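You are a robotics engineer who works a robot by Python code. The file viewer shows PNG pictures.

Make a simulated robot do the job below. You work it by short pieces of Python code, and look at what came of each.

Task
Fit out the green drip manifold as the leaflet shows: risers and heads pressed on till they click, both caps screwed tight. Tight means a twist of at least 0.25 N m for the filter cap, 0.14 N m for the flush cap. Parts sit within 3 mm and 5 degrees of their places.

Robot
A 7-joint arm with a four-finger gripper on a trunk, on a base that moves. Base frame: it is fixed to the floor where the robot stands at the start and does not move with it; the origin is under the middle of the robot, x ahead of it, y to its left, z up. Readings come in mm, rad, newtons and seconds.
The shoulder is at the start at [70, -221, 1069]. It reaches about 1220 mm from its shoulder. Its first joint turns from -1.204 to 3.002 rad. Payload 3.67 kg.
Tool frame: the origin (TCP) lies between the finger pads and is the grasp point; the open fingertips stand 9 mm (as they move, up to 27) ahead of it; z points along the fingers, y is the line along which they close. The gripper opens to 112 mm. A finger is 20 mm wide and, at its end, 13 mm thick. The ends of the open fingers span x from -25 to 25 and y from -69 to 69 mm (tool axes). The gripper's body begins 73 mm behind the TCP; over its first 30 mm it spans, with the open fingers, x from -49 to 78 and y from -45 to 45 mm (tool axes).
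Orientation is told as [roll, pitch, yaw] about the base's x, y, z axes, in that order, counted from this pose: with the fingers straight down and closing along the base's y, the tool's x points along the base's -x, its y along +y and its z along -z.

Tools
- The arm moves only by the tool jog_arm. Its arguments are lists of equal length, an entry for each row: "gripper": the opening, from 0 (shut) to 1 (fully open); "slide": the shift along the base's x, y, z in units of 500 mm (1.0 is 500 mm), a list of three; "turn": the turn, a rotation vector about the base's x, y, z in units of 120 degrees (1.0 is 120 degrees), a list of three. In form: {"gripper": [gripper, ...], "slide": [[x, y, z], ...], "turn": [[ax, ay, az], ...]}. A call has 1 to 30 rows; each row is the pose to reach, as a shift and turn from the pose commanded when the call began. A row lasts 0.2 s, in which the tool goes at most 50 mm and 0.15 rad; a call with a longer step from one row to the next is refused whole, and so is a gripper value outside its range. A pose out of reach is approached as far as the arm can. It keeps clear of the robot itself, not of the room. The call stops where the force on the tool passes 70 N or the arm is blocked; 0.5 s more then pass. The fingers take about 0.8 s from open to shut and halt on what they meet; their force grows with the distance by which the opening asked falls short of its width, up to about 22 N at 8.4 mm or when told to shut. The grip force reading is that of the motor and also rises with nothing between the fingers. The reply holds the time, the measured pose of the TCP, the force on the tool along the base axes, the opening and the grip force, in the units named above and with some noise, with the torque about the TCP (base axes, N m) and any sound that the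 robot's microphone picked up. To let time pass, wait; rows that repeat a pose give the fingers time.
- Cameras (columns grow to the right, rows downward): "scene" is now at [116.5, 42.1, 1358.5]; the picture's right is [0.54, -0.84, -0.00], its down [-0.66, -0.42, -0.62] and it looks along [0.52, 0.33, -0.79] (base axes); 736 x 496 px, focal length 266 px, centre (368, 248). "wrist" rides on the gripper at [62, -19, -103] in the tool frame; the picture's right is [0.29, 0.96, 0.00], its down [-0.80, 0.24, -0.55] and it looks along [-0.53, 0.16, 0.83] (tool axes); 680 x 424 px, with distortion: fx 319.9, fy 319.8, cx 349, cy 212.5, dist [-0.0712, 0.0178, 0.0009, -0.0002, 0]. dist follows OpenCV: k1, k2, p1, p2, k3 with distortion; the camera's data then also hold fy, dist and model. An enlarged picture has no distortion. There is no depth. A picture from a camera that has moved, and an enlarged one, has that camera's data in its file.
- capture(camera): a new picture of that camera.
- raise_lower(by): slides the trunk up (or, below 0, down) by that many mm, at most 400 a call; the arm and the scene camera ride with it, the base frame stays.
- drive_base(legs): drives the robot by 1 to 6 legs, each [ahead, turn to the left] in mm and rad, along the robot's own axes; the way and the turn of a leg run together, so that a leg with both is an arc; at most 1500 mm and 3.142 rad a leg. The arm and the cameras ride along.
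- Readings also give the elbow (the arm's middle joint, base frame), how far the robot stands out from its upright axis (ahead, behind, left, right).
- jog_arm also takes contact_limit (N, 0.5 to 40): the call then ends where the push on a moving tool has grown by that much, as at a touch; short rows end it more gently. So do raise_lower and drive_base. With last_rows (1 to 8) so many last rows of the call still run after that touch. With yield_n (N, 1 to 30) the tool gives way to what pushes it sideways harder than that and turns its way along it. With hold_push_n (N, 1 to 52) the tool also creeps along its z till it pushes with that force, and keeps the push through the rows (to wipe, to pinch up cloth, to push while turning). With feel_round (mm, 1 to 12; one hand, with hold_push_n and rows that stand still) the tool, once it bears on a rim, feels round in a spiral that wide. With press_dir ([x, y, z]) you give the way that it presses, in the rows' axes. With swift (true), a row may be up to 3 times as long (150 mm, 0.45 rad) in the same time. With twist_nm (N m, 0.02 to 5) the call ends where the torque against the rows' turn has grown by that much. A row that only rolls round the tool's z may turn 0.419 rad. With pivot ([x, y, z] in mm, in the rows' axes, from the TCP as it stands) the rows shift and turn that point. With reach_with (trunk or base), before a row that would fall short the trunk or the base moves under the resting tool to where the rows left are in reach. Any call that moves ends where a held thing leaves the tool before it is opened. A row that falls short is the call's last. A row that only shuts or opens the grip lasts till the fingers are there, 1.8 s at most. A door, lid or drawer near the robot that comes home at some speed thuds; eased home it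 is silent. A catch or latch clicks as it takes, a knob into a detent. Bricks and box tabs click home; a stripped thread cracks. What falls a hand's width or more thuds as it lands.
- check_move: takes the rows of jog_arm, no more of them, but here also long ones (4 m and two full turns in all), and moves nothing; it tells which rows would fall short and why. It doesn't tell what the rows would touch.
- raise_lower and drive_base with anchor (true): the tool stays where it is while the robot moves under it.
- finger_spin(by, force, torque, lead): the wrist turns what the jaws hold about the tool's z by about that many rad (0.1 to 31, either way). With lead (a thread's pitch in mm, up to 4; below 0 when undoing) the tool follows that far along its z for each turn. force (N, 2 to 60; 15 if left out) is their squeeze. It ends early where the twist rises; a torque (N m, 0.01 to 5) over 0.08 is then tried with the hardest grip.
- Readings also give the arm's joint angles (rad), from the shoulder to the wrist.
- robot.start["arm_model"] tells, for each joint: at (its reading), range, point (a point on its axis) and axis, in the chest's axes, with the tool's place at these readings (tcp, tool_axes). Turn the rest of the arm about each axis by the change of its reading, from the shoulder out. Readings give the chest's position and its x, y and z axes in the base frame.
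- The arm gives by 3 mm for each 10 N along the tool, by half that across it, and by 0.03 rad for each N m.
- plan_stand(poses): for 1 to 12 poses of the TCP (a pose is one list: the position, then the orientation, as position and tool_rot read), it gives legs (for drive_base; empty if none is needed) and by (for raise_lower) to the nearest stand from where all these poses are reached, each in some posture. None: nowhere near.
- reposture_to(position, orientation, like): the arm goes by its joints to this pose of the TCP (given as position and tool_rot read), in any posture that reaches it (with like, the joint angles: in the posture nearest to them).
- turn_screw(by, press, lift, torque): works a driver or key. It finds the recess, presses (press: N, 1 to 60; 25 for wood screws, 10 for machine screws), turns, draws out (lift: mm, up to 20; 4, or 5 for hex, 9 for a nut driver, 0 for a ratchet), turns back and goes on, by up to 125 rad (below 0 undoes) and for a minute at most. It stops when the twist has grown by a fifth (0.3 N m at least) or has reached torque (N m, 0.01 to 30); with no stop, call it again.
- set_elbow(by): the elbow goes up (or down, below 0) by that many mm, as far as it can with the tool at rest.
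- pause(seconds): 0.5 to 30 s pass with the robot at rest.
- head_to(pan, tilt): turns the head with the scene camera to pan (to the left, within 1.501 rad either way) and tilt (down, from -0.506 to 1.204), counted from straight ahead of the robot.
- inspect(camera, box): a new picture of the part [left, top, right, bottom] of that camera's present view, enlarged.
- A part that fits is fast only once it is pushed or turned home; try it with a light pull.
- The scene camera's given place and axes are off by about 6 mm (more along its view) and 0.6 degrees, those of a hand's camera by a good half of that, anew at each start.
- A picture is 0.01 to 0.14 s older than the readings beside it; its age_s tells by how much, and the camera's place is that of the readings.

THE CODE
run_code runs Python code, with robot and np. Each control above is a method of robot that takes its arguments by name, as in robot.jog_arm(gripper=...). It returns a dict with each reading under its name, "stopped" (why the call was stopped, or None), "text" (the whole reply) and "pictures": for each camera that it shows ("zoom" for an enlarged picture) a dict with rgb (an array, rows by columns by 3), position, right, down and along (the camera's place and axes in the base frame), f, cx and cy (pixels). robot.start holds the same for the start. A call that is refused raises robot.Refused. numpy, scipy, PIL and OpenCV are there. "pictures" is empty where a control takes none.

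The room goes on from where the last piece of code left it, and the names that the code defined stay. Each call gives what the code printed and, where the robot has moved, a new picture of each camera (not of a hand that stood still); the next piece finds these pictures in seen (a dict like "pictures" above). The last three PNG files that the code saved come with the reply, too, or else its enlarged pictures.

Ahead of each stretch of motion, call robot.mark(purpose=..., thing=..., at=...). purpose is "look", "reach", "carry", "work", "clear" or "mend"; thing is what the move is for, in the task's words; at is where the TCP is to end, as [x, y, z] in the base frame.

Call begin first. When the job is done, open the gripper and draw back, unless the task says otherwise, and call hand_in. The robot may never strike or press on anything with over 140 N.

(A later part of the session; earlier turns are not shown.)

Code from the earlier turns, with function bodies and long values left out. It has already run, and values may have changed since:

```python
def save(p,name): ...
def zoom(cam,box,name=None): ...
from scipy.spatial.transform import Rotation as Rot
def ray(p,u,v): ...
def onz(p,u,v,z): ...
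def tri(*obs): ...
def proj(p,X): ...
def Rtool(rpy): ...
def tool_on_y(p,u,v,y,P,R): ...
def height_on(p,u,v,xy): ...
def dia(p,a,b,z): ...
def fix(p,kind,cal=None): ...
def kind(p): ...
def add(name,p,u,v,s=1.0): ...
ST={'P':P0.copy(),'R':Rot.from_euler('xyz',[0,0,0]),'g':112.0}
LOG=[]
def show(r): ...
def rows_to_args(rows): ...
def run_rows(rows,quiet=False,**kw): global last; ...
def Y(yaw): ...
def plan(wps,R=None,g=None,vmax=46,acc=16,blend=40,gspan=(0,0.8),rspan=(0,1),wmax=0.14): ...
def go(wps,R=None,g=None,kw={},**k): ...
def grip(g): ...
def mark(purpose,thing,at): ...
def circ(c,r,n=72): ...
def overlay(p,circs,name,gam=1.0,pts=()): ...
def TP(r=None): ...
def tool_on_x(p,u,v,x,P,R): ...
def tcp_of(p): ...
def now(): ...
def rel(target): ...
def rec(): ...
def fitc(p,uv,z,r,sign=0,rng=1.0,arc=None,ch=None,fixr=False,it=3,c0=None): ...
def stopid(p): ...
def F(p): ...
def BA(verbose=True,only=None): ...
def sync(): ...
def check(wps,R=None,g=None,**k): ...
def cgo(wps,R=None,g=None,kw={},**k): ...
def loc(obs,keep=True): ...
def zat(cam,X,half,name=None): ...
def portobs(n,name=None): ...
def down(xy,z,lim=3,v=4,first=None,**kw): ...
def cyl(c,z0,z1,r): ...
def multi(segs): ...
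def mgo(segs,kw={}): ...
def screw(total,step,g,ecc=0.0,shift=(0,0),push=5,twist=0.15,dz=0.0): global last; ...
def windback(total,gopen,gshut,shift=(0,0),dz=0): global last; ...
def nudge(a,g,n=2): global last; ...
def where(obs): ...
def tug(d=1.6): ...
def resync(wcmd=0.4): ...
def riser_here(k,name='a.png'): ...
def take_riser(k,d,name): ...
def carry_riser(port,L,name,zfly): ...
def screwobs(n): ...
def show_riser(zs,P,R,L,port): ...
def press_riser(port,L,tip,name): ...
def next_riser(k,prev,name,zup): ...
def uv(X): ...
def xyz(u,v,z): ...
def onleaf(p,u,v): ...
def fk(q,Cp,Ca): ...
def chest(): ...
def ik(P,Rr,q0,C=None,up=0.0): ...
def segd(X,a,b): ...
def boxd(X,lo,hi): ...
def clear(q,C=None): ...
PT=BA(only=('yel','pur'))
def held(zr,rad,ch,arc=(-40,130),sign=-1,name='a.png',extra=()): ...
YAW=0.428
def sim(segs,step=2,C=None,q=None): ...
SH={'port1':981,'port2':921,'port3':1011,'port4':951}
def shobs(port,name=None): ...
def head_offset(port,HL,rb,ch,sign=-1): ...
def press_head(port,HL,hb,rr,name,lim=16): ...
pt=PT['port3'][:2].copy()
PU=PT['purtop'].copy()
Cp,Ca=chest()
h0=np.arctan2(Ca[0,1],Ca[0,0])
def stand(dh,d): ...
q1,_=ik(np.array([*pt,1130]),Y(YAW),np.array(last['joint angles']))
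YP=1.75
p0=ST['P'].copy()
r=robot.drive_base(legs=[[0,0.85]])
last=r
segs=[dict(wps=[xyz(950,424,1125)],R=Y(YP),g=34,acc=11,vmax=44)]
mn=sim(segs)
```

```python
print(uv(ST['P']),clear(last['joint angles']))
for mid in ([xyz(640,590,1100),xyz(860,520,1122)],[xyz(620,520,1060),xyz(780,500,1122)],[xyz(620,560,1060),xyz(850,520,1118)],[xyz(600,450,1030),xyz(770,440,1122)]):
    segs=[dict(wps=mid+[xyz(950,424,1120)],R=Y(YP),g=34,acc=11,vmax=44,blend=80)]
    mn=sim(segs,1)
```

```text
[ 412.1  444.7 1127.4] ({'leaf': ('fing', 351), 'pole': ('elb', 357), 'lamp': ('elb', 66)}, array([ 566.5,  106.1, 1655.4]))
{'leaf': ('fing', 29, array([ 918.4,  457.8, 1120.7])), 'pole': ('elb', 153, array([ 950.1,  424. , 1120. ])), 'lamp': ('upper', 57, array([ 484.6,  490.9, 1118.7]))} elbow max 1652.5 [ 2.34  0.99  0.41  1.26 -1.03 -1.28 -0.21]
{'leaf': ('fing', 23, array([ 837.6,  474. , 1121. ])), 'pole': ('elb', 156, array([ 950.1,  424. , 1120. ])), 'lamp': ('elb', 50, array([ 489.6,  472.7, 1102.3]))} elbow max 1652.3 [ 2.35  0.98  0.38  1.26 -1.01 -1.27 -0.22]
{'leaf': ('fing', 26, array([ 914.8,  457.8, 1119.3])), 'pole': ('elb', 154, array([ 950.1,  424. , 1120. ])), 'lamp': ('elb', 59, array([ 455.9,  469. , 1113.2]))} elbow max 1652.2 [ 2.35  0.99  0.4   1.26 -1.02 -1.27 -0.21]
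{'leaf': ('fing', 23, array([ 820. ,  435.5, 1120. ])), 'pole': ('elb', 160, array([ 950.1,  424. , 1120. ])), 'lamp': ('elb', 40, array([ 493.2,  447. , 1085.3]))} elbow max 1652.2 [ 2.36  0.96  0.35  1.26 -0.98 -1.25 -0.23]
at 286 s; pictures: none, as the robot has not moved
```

```python
RET=ST['P'].copy()
segs=[dict(wps=[xyz(620,560,1065),xyz(850,525,1122),xyz(950,424,1122)],R=Y(YP),g=34,acc=11,vmax=40,blend=80)]
r=mgo(segs);rec();print(clear(r['joint angles']))
wa=zat('wrist',PU,60);P,R=tcp_of(wa)
f=fitc(wa,None,PU[2],11,sign=-1,rng=5,c0=PU,ch=[0,-1,1]);print(f,P)
overlay(wa,[(f[1],f[2])],'a.png',0.7)
```

```text
{'t': 290.6, 'position': [688.9, 779.7, 1120.2], 'tool_rot': [-0.001, 0.003, 1.749], 'wrist_force': [0.1, 0.0, -0.4], 'wrist_torque': [0.0, -0.02, 0.0], 'grip_width': 33.2, 'gripper_force': 0.0, 'joint angles': [2.353, 0.984, 0.396, 1.269, -1.023, -1.276, -0.208], 'stopped': None}
   >> ["joints allow a turn about the tool's z of: [4.189, -2.793]"]
cmd [ 688.5  780.  1122. ] read-cmd [ 0.4 -0.3 -1.8] cam-cmd [ 0.1  0.4 -2.4] rot [-0.0001  0.0018  1.7473]
({'leaf': ('fing', 53), 'pole': ('elb', 154), 'lamp': ('elb', 143)}, array([ 716.2,   21.3, 1464.3]))
(array([340.6796, 214.0839]), array([682.4563, 774.629 , 831.4201]), 11.96, 0.01) [ 688.5694  780.3994 1119.5845]
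at 291 s; pictures: scene, wrist, a.png
```

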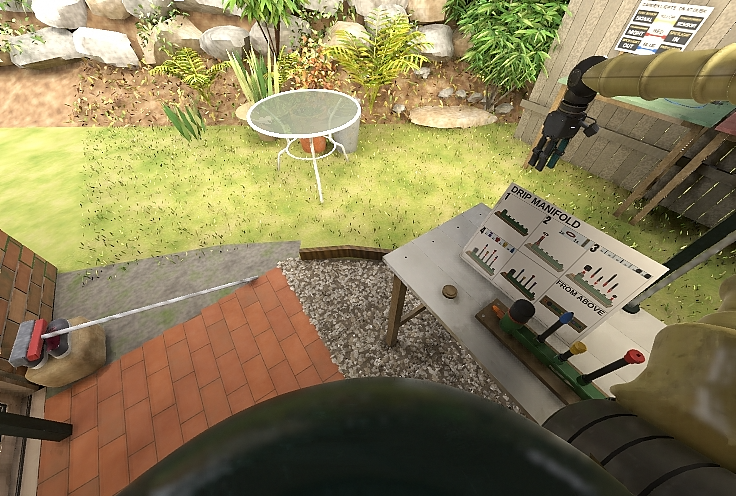

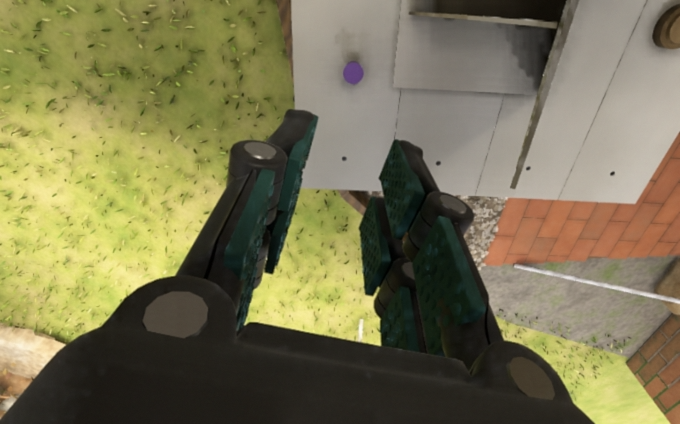

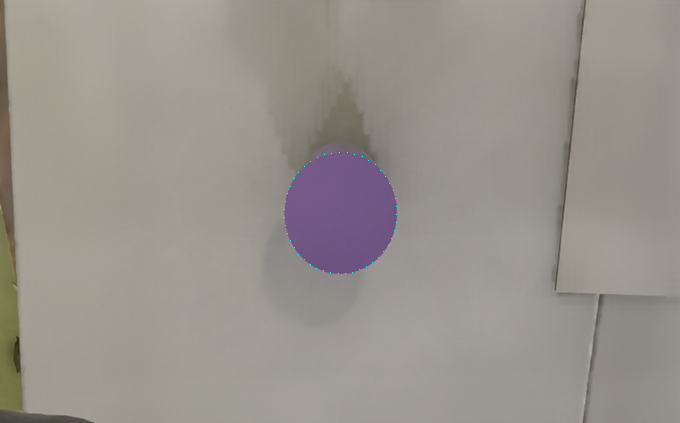

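```python
resync(0.1);PU[:2]=[682.3,774.7]
segs=[dict(wps=[xyz(950,424,960),[*PU[:2],900],[*PU[:2],878]],g=36,acc=8,vmax=28,blend=20)]
mn=sim(segs);assert min(v[1] for v in mn.values())>20
r=mgo(segs);rec();print(clear(r['joint angles']))
wa=zat('wrist',PU-[0,0,10],65);P,R=tcp_of(wa)
f=fitc(wa,None,PU[2],12,sign=-1,rng=3,c0=PU,ch=[0,-1,1],arc=(0,200));print(f,P)
f2=fitc(wa,None,798.5,9,sign=-1,rng=2,c0=[*f[1][:2],798.5],ch=[0,-1,1],arc=(220,340),fixr=True);print(f2)
overlay(wa,[(f[1],f[2]),(f2[1],9)],'a.png',0.7)
zs=zat('scene',P+[0,0,210],70,'b.png')
```

```text
{'leaf': ('body', 46, array([946.8, 423.1, 935.1])), 'pole': ('elb', 154, array([ 950.3,  424. , 1115.8])), 'lamp': ('elb', 145, array([ 950.3,  424. , 1115.8]))} elbow max 1462.2 [ 1.97  0.97  0.44  1.24 -1.   -0.94 -0.22]
{'t': 293.7, 'position': [681.2, 775.0, 880.3], 'tool_rot': [-0.001, 0.002, 1.749], 'wrist_force': [0.2, 0.3, 1.2], 'wrist_torque': [0.01, -0.02, 0.01], 'grip_width': 36.2, 'gripper_force': 0.1, 'joint angles': [1.977, 0.967, 0.431, 1.243, -0.998, -0.941, -0.213], 'stopped': None}
   >> ["joints allow a turn about the tool's z of: [4.189, -2.793]"]
cmd [682.3 774.7 878. ] read-cmd [-1.1  0.3  2.3] cam-cmd [-1.8 -0.6  1.6] rot [ 0.001  -0.001   1.7468]
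({'leaf': ('fore', 50), 'pole': ('elb', 173), 'lamp': ('elb', 237)}, array([ 734.9,   78.5, 1368.1]))
(array([344.771 , 261.3902]), array([681.1647, 775.083 , 831.4201]), 12.07, 0.0) [680.5387 774.0821 879.5805]
(array([353.9332, 140.2395]), array([681.2174, 774.5095, 798.5   ]), 9.0, 0.06)
at 294 s; pictures: scene, wrist, a.png, b.png
```

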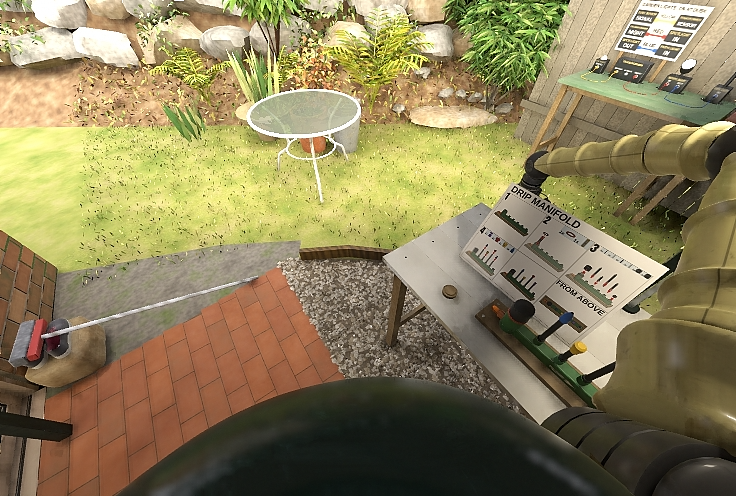

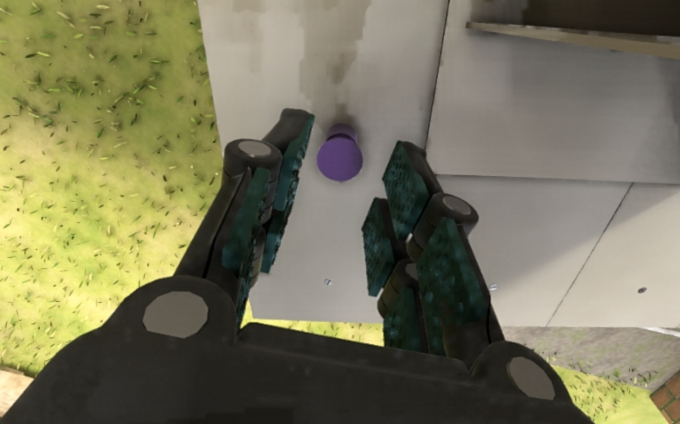

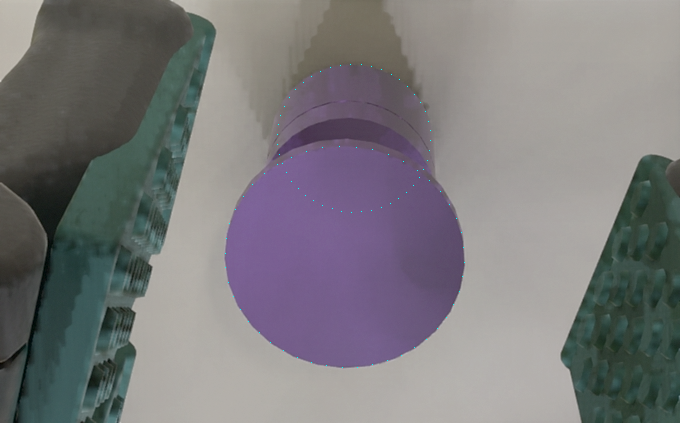

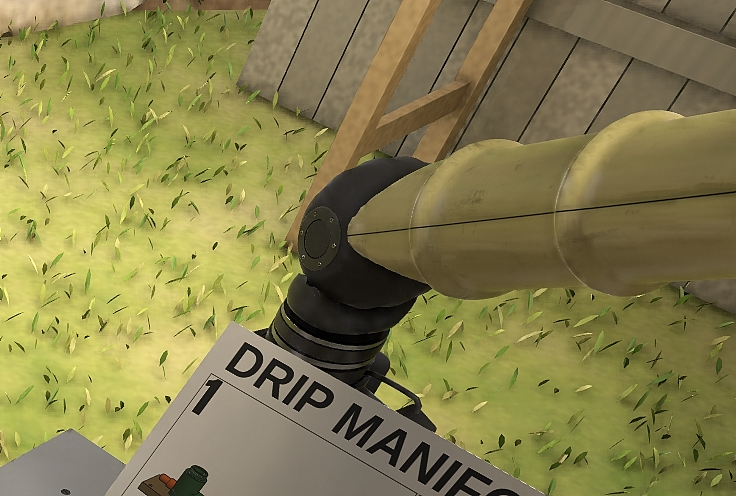

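```python
d=(f[1][:2]+f2[1][:2])/2-P[:2];resync(0.1)
tg=[*(ST['P'][:2]+d),835]
r=cgo([[*tg[:2],866],tg],g=32,vmax=10,acc=4,blend=5)
wa=zoom('wrist',[275,125,405,245]);P,R=tcp_of(wa)
f=fitc(wa,None,PU[2],12,sign=-1,rng=3,c0=[P[0],P[1],PU[2]],ch=[0,-1,1],arc=(20,180));t=R.T@(f[1]-P);print(f,t,clear(r['joint angles']))
assert np.hypot(t[0],t[1])<2
r=grip(10);rec()
zt=(now()[0][2]+r['position'][2]+ST['P'][2])/3;HL=zt-798.5;print(HL)
t=held(zt-831.4,12,[0,-1,1],arc=(40,160),extra=[(14,9),(32.9,9)])
```

```text
{'t': 295.3, 'position': [682.7, 774.8, 835.0], 'tool_rot': [0.001, 0.002, 1.749], 'wrist_force': [-0.1, -0.1, 0.1], 'wrist_torque': [0.01, 0.0, 0.0], 'grip_width': 33.3, 'gripper_force': 0.0, 'joint angles': [1.874, 0.953, 0.468, 1.196, -0.983, -0.894, -0.232], 'stopped': None}
   >> ["joints allow a turn about the tool's z of: [4.189, -2.793]"]
(array([337.5819, 292.9076]), array([681.4927, 774.757 , 831.4201]), 12.01, 0.0) [-0.573   0.122   2.6187] ({'leaf': ('fore', 29), 'pole': ('elb', 179), 'lamp': ('elb', 264)}, array([ 735.6,   92.8, 1341. ]))
{'t': 295.9, 'position': [682.2, 774.5, 835.0], 'tool_rot': [0.001, 0.002, 1.749], 'wrist_force': [0.2, 0.1, -0.4], 'wrist_torque': [-0.03, -0.01, 0.0], 'grip_width': 20.9, 'gripper_force': 21.9, 'joint angles': [1.876, 0.955, 0.468, 1.199, -0.983, -0.894, -0.232], 'stopped': None}
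   >> ['mean force: [-0.01, -0.11, 0.14]', "joints allow a turn about the tool's z of: [4.189, -2.793]"]
cmd [681.7 775.3 835. ] read-cmd [ 0.5 -0.8  0. ] cam-cmd [-0.3 -1.3 -0.9] rot [0.0019 0.0013 1.7479]
36.185114755555674
held (array([681.1208, 775.1037, 830.7702]), 12.16, 0.0) [-1.13 -0.    3.28]
at 296 s; pictures: scene, wrist, a.png
```

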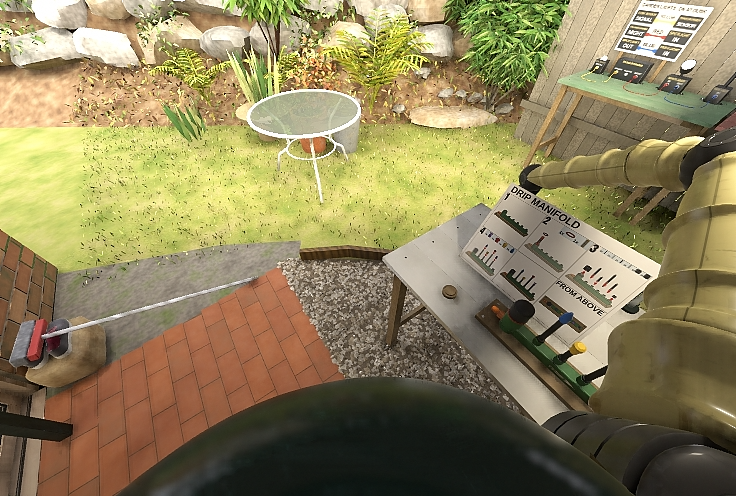

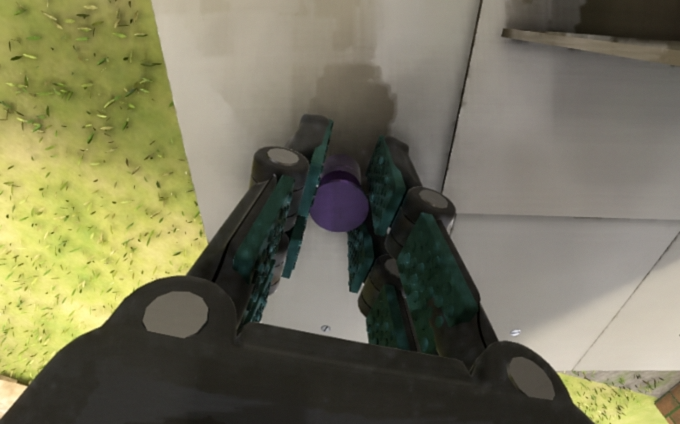

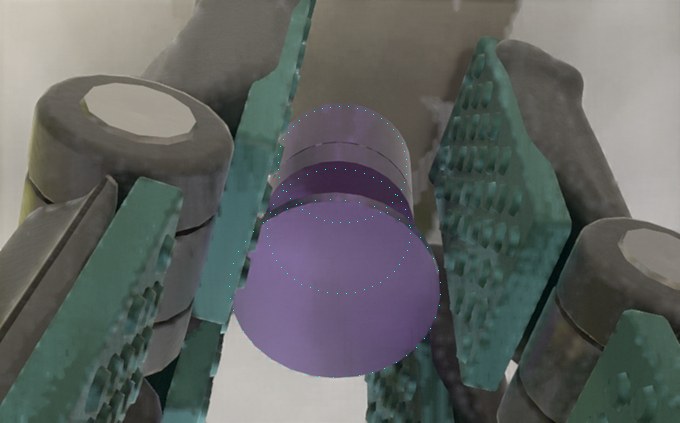

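```python
Cp,Ca=chest();h0=np.arctan2(Ca[0,1],Ca[0,0])
def back(end,yaw):
    return [dict(wps=[[*tg[:2],880],xyz(950,424,960),xyz(950,424,1135),xyz(850,525,1130),xyz(620,570,1090),end],R=Y(yaw),acc=8,vmax=36,blend=40,rspan=(0.45,1))]
for end in (xyz(412,444,1100),xyz(380,480,1098),xyz(350,505,1098)):
    segs=back(end,1.5);q=np.array(last['joint angles'])
    sim(segs)
    for P_,R_,g_ in multi(segs)[::2]+multi(segs)[-1:]: q,e=ik(P_,R_,q)
    e_=uv(end);dh=np.arctan2(-94,607)-np.arctan2(e_[1],e_[0])
    print('  turn',dh,min(clear(q,stand(a,0))[0]['lamp'][1] for a in np.linspace(0,dh,25)),len(multi(segs)))
```

```text
{'leaf': ('fore', 31, array([941.9, 422.6, 839.7])), 'pole': ('elb', 154, array([ 950.1,  424. , 1076.1])), 'lamp': ('upper', 62, array([ 495.5,  494.6, 1096. ]))} elbow max 1637.5 [ 2.56  0.55  0.43  2.23 -1.04 -0.81  1.05]
  turn -0.9764034908339213 13 30
{'leaf': ('fore', 31, array([941.9, 422.6, 839.8])), 'pole': ('elb', 153, array([ 950.1,  424. , 1080. ])), 'lamp': ('elb', 84, array([ 539.8,  539.9, 1092.7]))} elbow max 1639.6 [ 2.51  0.47  0.49  2.18 -0.99 -0.8   1.08]
  turn -1.0547969307519487 24 30
{'leaf': ('fore', 31, array([941.9, 422.6, 839.7])), 'pole': ('elb', 153, array([ 950.1,  424. , 1076.5])), 'lamp': ('elb', 92, array([ 547.8,  552.6, 1092.1]))} elbow max 1642.4 [ 2.48  0.4   0.54  2.14 -0.95 -0.79  1.12]
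  turn -1.1183765448299439 34 31
at 296 s; pictures: none, as the robot has not moved
```

```python
for end in (xyz(760,440,1130),xyz(730,470,1110),xyz(700,500,1095)):
    segs=[dict(wps=[[*tg[:2],880],xyz(950,424,960),xyz(950,424,1140),xyz(800,445,1136),end],R=Y(1.3),acc=8,vmax=32,blend=25,rspan=(0.6,1))]
    q=np.array(last['joint angles']);sim(segs)
    for P_,R_,g_ in multi(segs)[::2]+multi(segs)[-1:]: q,e=ik(P_,R_,q)
    m=[]
    for a in np.linspace(0,-0.87,10):
        q,e=ik(end,Y(1.3),q,stand(a,0));m.append(clear(q,stand(a,0))[0]['lamp'][1])
    C=stand(-0.87,0);m2=[]
    for t in np.linspace(0,1,8):
        q,e=ik(end*(1-t)+t*xyz(607,-94,1105),Y(1.3+0.7*t),q,C);m2.append(clear(q,C)[0]['lamp'][1])
    q,e=ik(xyz(607,-94,987),Y(2.0),q,C)
    print('  ',m,m2,q.round(2),round(e,1))
```

```text
{'leaf': ('fore', 31, array([941.9, 422.6, 839.5])), 'pole': ('elb', 153, array([ 950.1,  424. , 1110.2])), 'lamp': ('elb', 77, array([ 763.8,  440.5, 1130.6]))} elbow max 1529.6 [ 2.57  0.92  0.28  1.71 -1.05 -1.15  0.59]
   [75, 63, 59, 61, 68, 78, 92, 109, 128, 151] [151, 111, 98, 104, 127, 174, 244, 297] [ 2.28  0.86  0.53  2.27 -1.49 -0.95 -0.14] 0.0
{'leaf': ('fore', 31, array([941.9, 422.6, 839.6])), 'pole': ('elb', 153, array([ 950.1,  424. , 1114.2])), 'lamp': ('elb', 70, array([ 730.,  470., 1110.]))} elbow max 1534.6 [ 2.5   0.86  0.32  1.73 -1.04 -1.1   0.66]
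   [70, 64, 65, 70, 78, 90, 105, 123, 144, 167] [167, 119, 102, 106, 127, 171, 242, 298] [ 2.28  0.86  0.54  2.27 -1.49 -0.95 -0.14] 0.0
{'leaf': ('fore', 31, array([941.9, 422.6, 839.7])), 'pole': ('elb', 153, array([ 949.8,  424.1, 1119.9])), 'lamp': ('elb', 70, array([ 703.3,  498.3, 1096.3]))} elbow max 1537.3 [ 2.44  0.81  0.36  1.73 -1.02 -1.06  0.7 ]
   [70, 70, 74, 81, 92, 106, 121, 139, 160, 183] [183, 128, 105, 106, 126, 168, 239, 298] [ 2.28  0.87  0.54  2.27 -1.49 -0.96 -0.14] 0.0
at 296 s; pictures: none, as the robot has not moved
```

```python
pt=PT['port4'][:2].copy()
mark('carry','purple head',[*pt,951+HL])
segs=[dict(wps=[[*tg[:2],880],xyz(950,424,960),xyz(950,424,1140),xyz(800,445,1136),xyz(755,445,1130)],R=Y(1.2),acc=8,vmax=32,blend=25,rspan=(0.6,1))]
r=mgo(segs);rec()
t=held(zt-831.4,12,[0,-1,1],arc=(10,130),extra=[(14,9),(32.9,9)])
assert r['grip_width']>19
r=robot.drive_base(legs=[[0,-0.85]],anchor=True);last=r;show(r);print(r['robot x, y, heading'])
sync();print(uv(ST['P']))
```

```text
{'t': 300.4, 'position': [504.8, 717.8, 1129.5], 'tool_rot': [0.005, 0.001, 1.203], 'wrist_force': [0.1, 0.3, -0.2], 'wrist_torque': [0.03, -0.02, 0.04], 'grip_width': 20.9, 'gripper_force': 21.9, 'joint angles': [2.569, 0.906, 0.274, 1.724, -1.035, -1.138, 0.702], 'stopped': None}
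   >> ["joints allow a turn about the tool's z of: [3.84, -3.84]"]
cmd [ 502.3  718.2 1130. ] read-cmd [ 2.5 -0.4 -0.5] cam-cmd [ 1.2  0.  -0.8] rot [0.0048 0.001  1.2023]
held (array([ 503.9817,  719.2352, 1125.9421]), 12.11, 0.01) [-1.11 -0.01  3.28]
{'t': 308.1, 'position': [509.1, 713.9, 1130.1], 'tool_rot': [0.002, 0.006, 1.187], 'wrist_force': [0.4, 0.3, -0.1], 'wrist_torque': [0.0, 0.0, 0.01], 'grip_width': 20.9, 'gripper_force': 21.9, 'joint angles': [2.026, -0.087, 0.897, 1.1, -0.798, -1.239, 0.429], 'stopped': None}
[-1.6, 3.5, 0.726]
[ 759.3  438.4 1129.7]
at 308 s; pictures: scene, wrist, a.png
```

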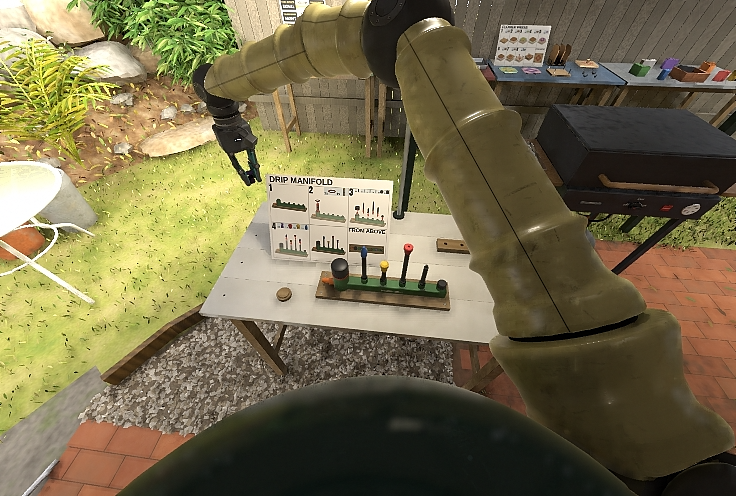

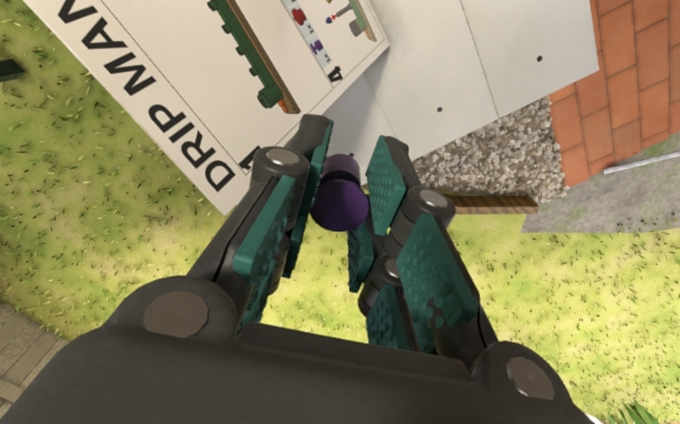

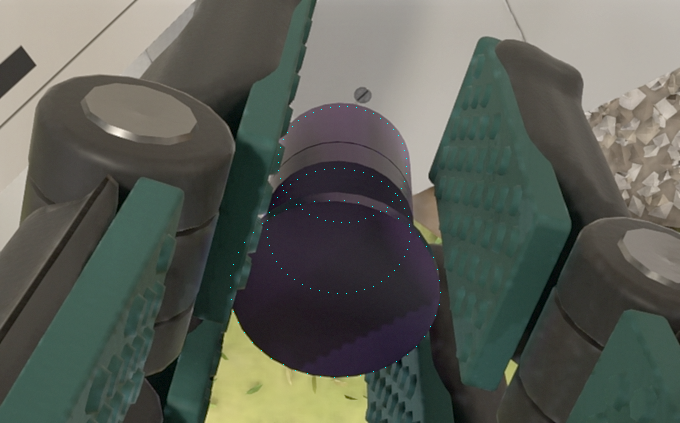

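```python
segs=[dict(wps=[xyz(612,-70,1108),[*pt,1085]],R=Y(YAW),acc=9,vmax=40,blend=20)]
mn=sim(segs);assert min(v[1] for v in mn.values())>25
r=mgo(segs);rec();sync()
r=mgo([dict(wps=[[*pt,1070],[*pt,961+HL+7]],R=Y(YAW),vmax=14,acc=5,blend=5)]);rec()
def headobs(port,dz,rad,ch):
    X=PT['sh'+port]+[0,0,dz];PT['hd'+port]=X;p=zat('wrist',X,60);o=F(p)['position'];az=np.degrees(np.arctan2(o[1]-X[1],o[0]-X[0]))
    f=fitc(p,None,X[2],rad,sign=-1,rng=2,c0=X,arc=(az+100,az+260),ch=ch,fixr=True);print(port,f[1:]);return ('hd'+port,p,*f[0])
obs=[screwobs('boardscrew'),screwobs('boardscrew2'),screwobs('boardscrew3')]
loc(obs,keep=False)
hb,rr=head_offset('port4',HL,9,[0,-1,1])
t=held(zt-831.4,12,[0,-1,1],arc=(-35,85),extra=[(14,9),(32.9,9)],name='c.png')
```

```text
{'leaf': ('fing', 53, array([ 757.9,  433.4, 1129.5])), 'pole': ('body', 271, array([ 664.8,  112.2, 1115.8])), 'lamp': ('elb', 82, array([ 707.3,  259. , 1122.1]))} elbow max 1653.7 [ 2.66  0.58  0.23  2.28 -1.04 -0.73  1.14]
{'t': 312.7, 'position': [590.1, 164.3, 1084.2], 'tool_rot': [0.003, 0.001, 0.429], 'wrist_force': [0.8, -0.1, -0.3], 'wrist_torque': [0.0, -0.02, -0.01], 'grip_width': 20.9, 'gripper_force': 21.4, 'joint angles': [2.656, 0.595, 0.236, 2.285, -1.058, -0.744, 1.157], 'stopped': None}
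   >> ["joints allow a turn about the tool's z of: [3.316, -4.363]"]
cmd [ 590.7  166.5 1085. ] read-cmd [-0.6 -2.2 -0.8] cam-cmd [ 0.3 -1.5 -1.6] rot [0.0034 0.0016 0.4287]
{'t': 315.1, 'position': [591.9, 166.6, 1005.1], 'tool_rot': [-0.004, 0.0, 0.43], 'wrist_force': [-0.1, -0.3, -0.3], 'wrist_torque': [0.01, -0.02, 0.01], 'grip_width': 20.9, 'gripper_force': 22.3, 'joint angles': [2.501, 0.511, 0.19, 2.276, -1.192, -0.572, 1.271], 'stopped': None}
   >> ["joints allow a turn about the tool's z of: [3.665, -4.363]"]
cmd [ 590.7  166.5 1004.2] read-cmd [1.2 0.1 0.9] cam-cmd [1.9 0.6 0.3] rot [-0.0056  0.0016  0.429 ]
boardscrew (array([591.2931,  81.0831, 817.4772]), 3.58, 0.05)
boardscrew2 (array([656.7941, 110.9374, 817.5493]), 3.59, 0.04)
boardscrew3 (array([427.3414, 441.3598, 817.5794]), 3.59, 0.05)
loc [ 591.68  166.56 1004.71] cmd [ 590.69  166.46 1004.19] res [ 0.3 -0.  -0.5 -0.   0.2 -0.1]
tcp [ 591.68  166.56 1004.71] head bottom (array([592.2235, 166.3075, 968.5268]), 9.0, 0.04) [-0.46 -0.26 36.19] riser (array([591.0489, 167.0047, 950.8   ]), 7.0, 0.02) [590.6978 166.4527 950.8   ]
held (array([ 592.5977,  166.9147, 1001.4268]), 12.11, 0.01) [-0.99 -0.04  3.28]
at 315 s; pictures: scene, wrist, a.png, b.png, c.png
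```

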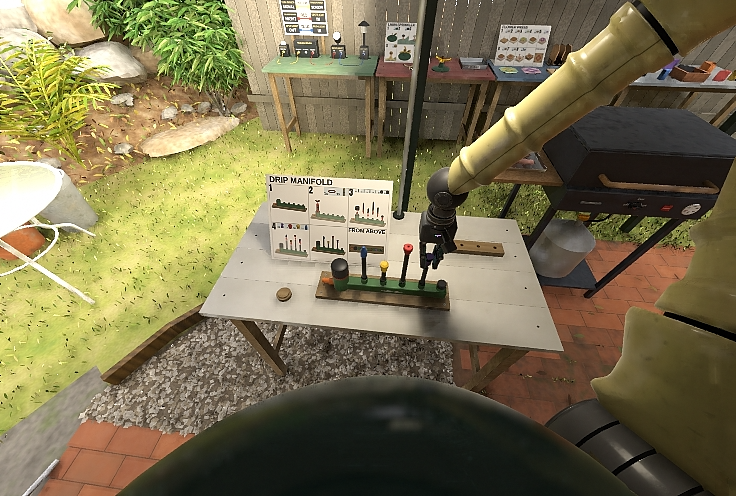

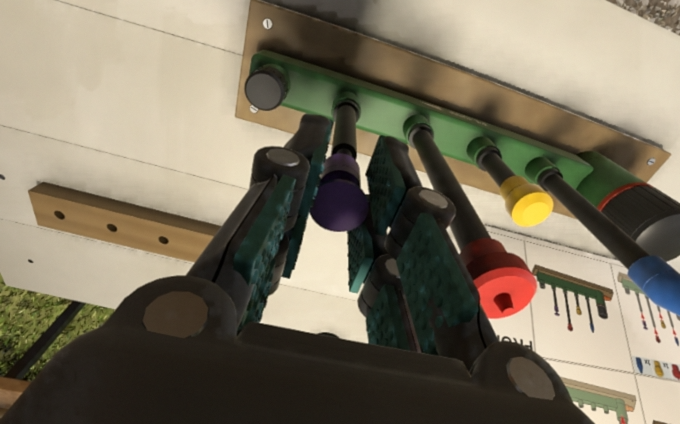

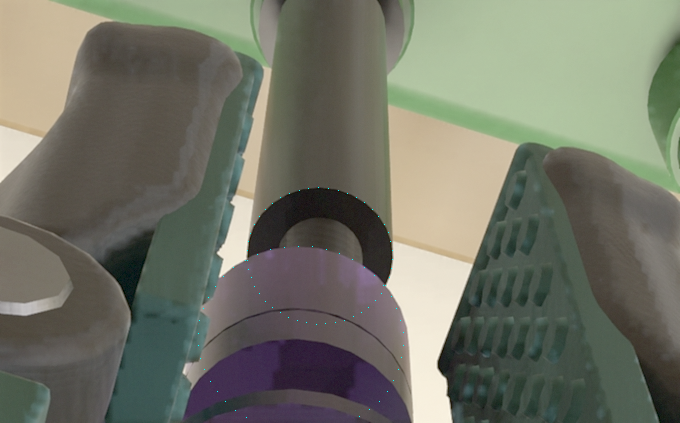

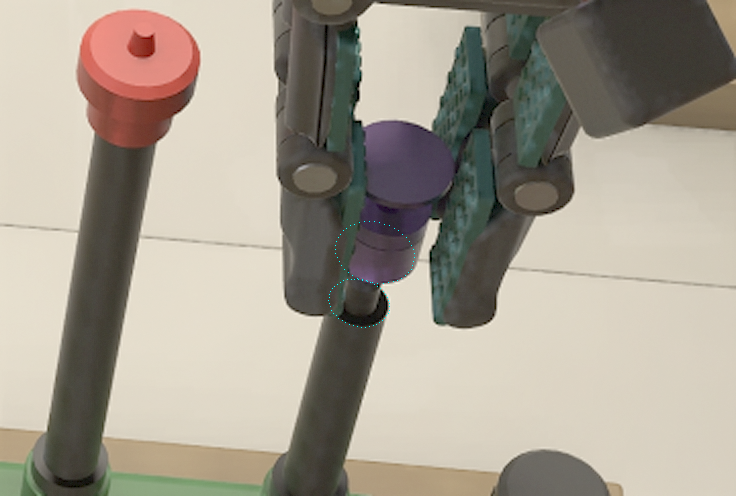

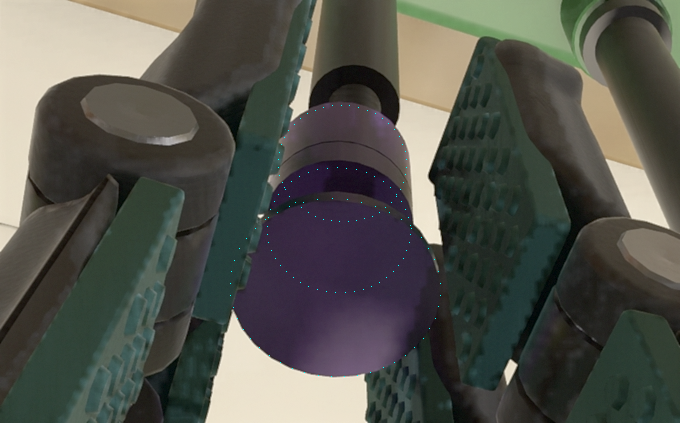

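```python
ok=press_head('port4',HL,hb,(rr+PT['shport4'])/2,'purple head');print(ok)
zs=zat('scene',[*pt,970],35,'b.png')
```

```text
{'t': 317.9, 'position': [591.6, 168.0, 987.9], 'tool_rot': [-0.007, -0.005, 0.43], 'wrist_force': [1.7, 0.5, 13.3], 'wrist_torque': [0.06, -0.11, -0.01], 'grip_width': 20.9, 'gripper_force': 21.2, 'joint angles': [2.464, 0.487, 0.18, 2.272, -1.237, -0.529, 1.314], 'stopped': None}
   >> ["joints allow a turn about the tool's z of: [3.665, -4.363]", 'heard: snap']
cmd [589.3 166.9 982. ] read-cmd [2.3 1.1 5.9] cam-cmd [1.9 1.6 3.4] rot [-0.0059 -0.0058  0.4301]
seat z 986.4583229875193
{'t': 318.6, 'position': [591.4, 167.6, 988.1], 'tool_rot': [-0.005, -0.001, 0.432], 'wrist_force': [1.9, 1.1, -4.2], 'wrist_torque': [0.05, 0.0, -0.01], 'grip_width': 20.9, 'gripper_force': 21.2, 'joint angles': [2.468, 0.49, 0.18, 2.274, -1.229, -0.532, 1.306], 'stopped': None}
   >> ['mean force: [0.61, 1.33, -3.6]', "joints allow a turn about the tool's z of: [3.665, -4.363]"]
True
at 319 s; pictures: scene, wrist, b.png
```

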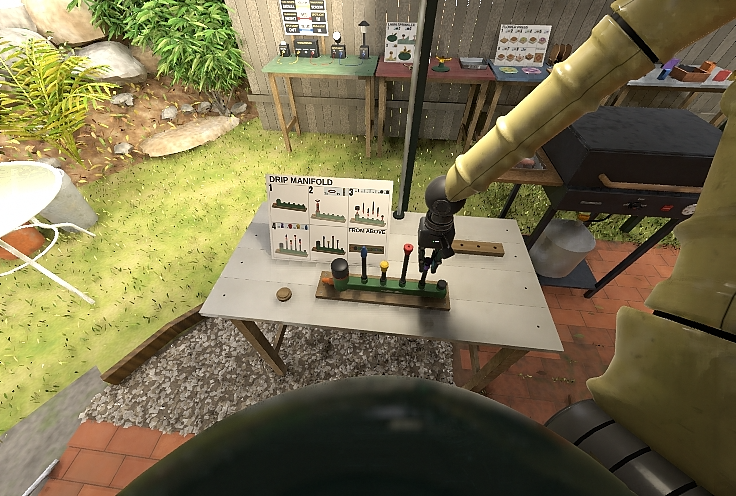

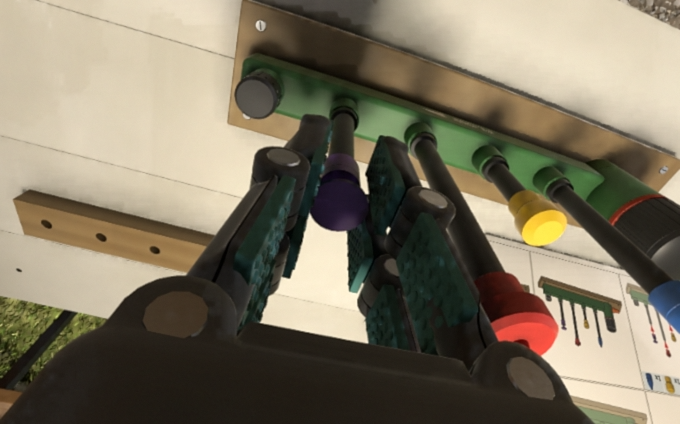

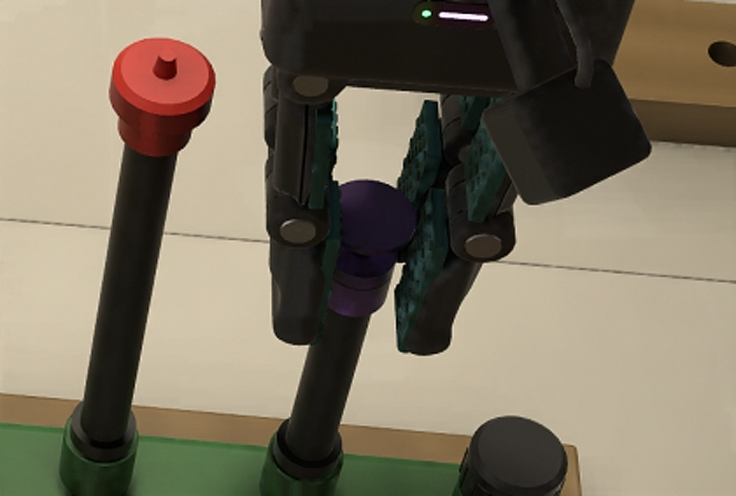

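```python
end=xyz(610,-190,1160)
mark('clear','purple head',end)
r=grip(33);resync(0.2);p0=ST['P'].copy()
r=mgo([dict(wps=[[p0[0],p0[1],1110],end],g=112,acc=7,vmax=26,blend=25,gspan=(0.6,0.97))])
r=grip(112) if r['grip_width']<105 else r
zf1=zat('scene',PT['port2']+[0,0,60],80,'a.png')
zf2=zat('scene',PT['bowl']+[0,0,5],30,'b.png')
zf3=zat('scene',PT['flushneck'],25,'c.png')
```

```text
{'t': 319.8, 'position': [587.8, 166.3, 987.6], 'tool_rot': [-0.005, 0.001, 0.43], 'wrist_force': [-0.7, 0.3, 0.7], 'wrist_torque': [0.01, 0.02, -0.02], 'grip_width': 32.6, 'gripper_force': 0.0, 'joint angles': [2.468, 0.492, 0.18, 2.274, -1.225, -0.534, 1.304], 'stopped': None}
   >> ['mean force: [0.07, 0.42, 0.06]', "joints allow a turn about the tool's z of: [3.665, -4.363]"]
{'t': 322.9, 'position': [635.5, 79.6, 1161.3], 'tool_rot': [-0.002, -0.004, 0.432], 'wrist_force': [-0.6, -0.5, 0.2], 'wrist_torque': [-0.04, 0.04, 0.02], 'grip_width': 111.8, 'gripper_force': 0.1, 'joint angles': [2.937, 0.761, 0.077, 2.272, -1.005, -0.96, 0.939], 'stopped': None}
   >> ["joints allow a turn about the tool's z of: [3.491, -4.189]"]
at 323 s; pictures: scene, wrist, a.png, b.png, c.png
```

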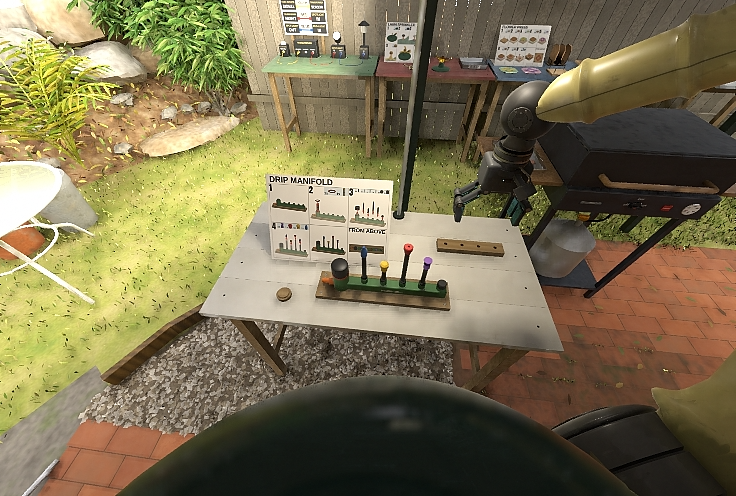

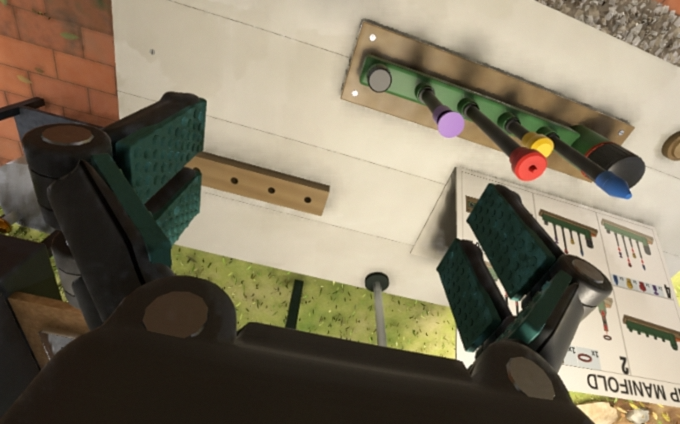

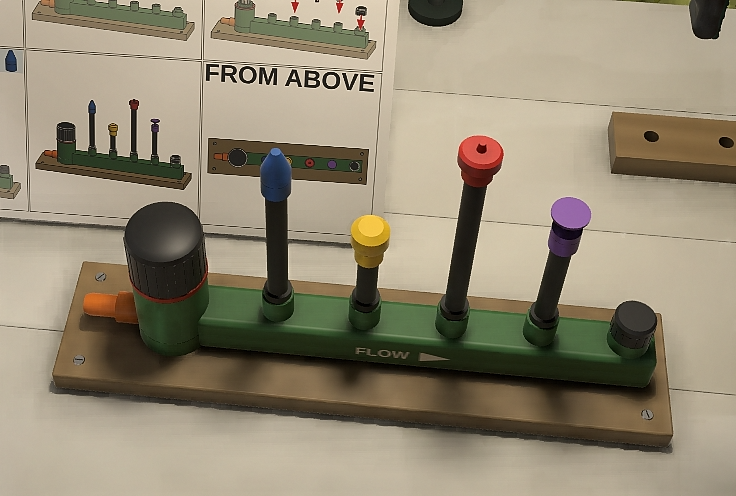

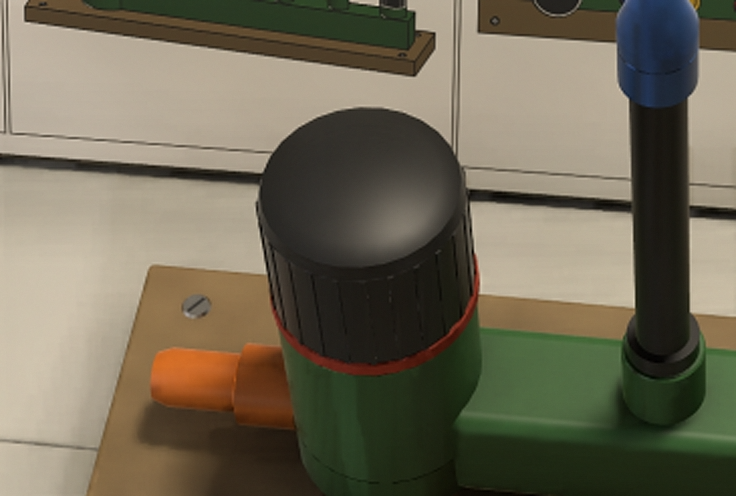

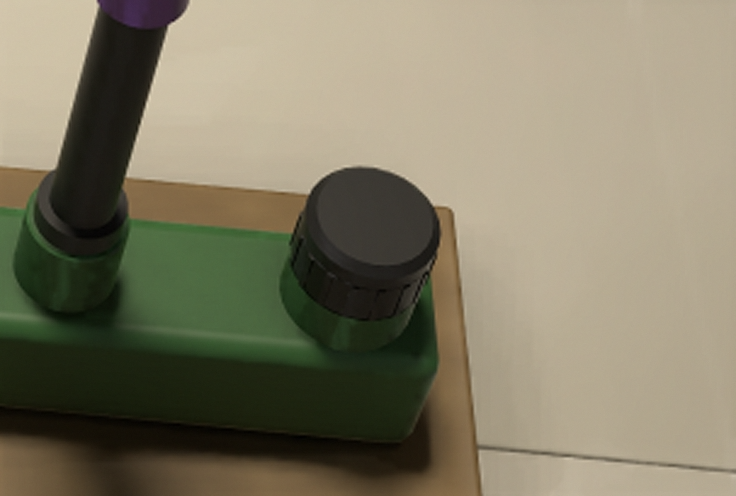

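```python
cs=[]
for port,top,rad in(('port1',36.7,3),('port2',28,12.5),('port3',22,13),('port4',33,12)):
    X=np.array([*PT[port][:2],SH[port]]);cs+=[(X,9),(X+[0,0,top],rad),(PT[port]+[0,0,6],9.1)]
cs+=[([*PT['bowl'][:2],927.5],25.1),([*PT['flushneck'][:2],877],14)]
wf=zoom('wrist',[345,40,660,236]);overlay(wf,cs,'a.png',0.7)
overlay(zf1,cs+[(PT['pole'],27)],'b.png',0.7)
print([(l['t'],x) for l in LOG for x in l['text'].split('\n') if 'heard' in x])
```

```text
[(164.2, 'heard: snap'), (180.1, 'heard: snap'), (195.9, 'heard: snap'), (215.2, 'heard: snap'), (245.8, 'heard: snap'), (262.1, 'heard: snap'), (279.2, 'heard: snap'), (317.9, 'heard: snap')]
at 323 s; pictures: a.png, b.png
```

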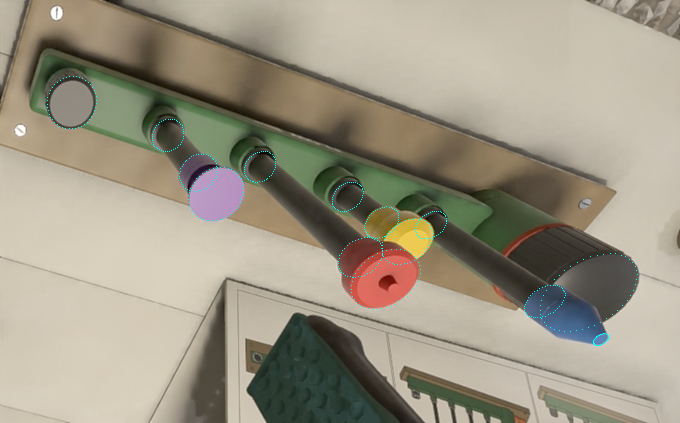

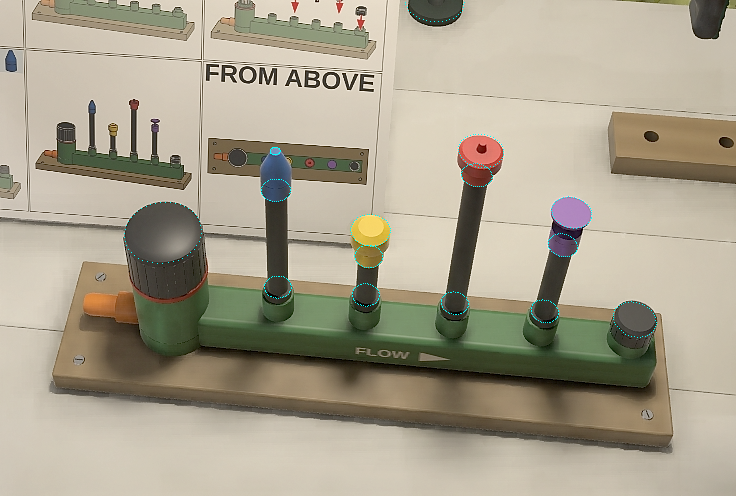

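Request:
hand_in()

```text
Handed in.
```

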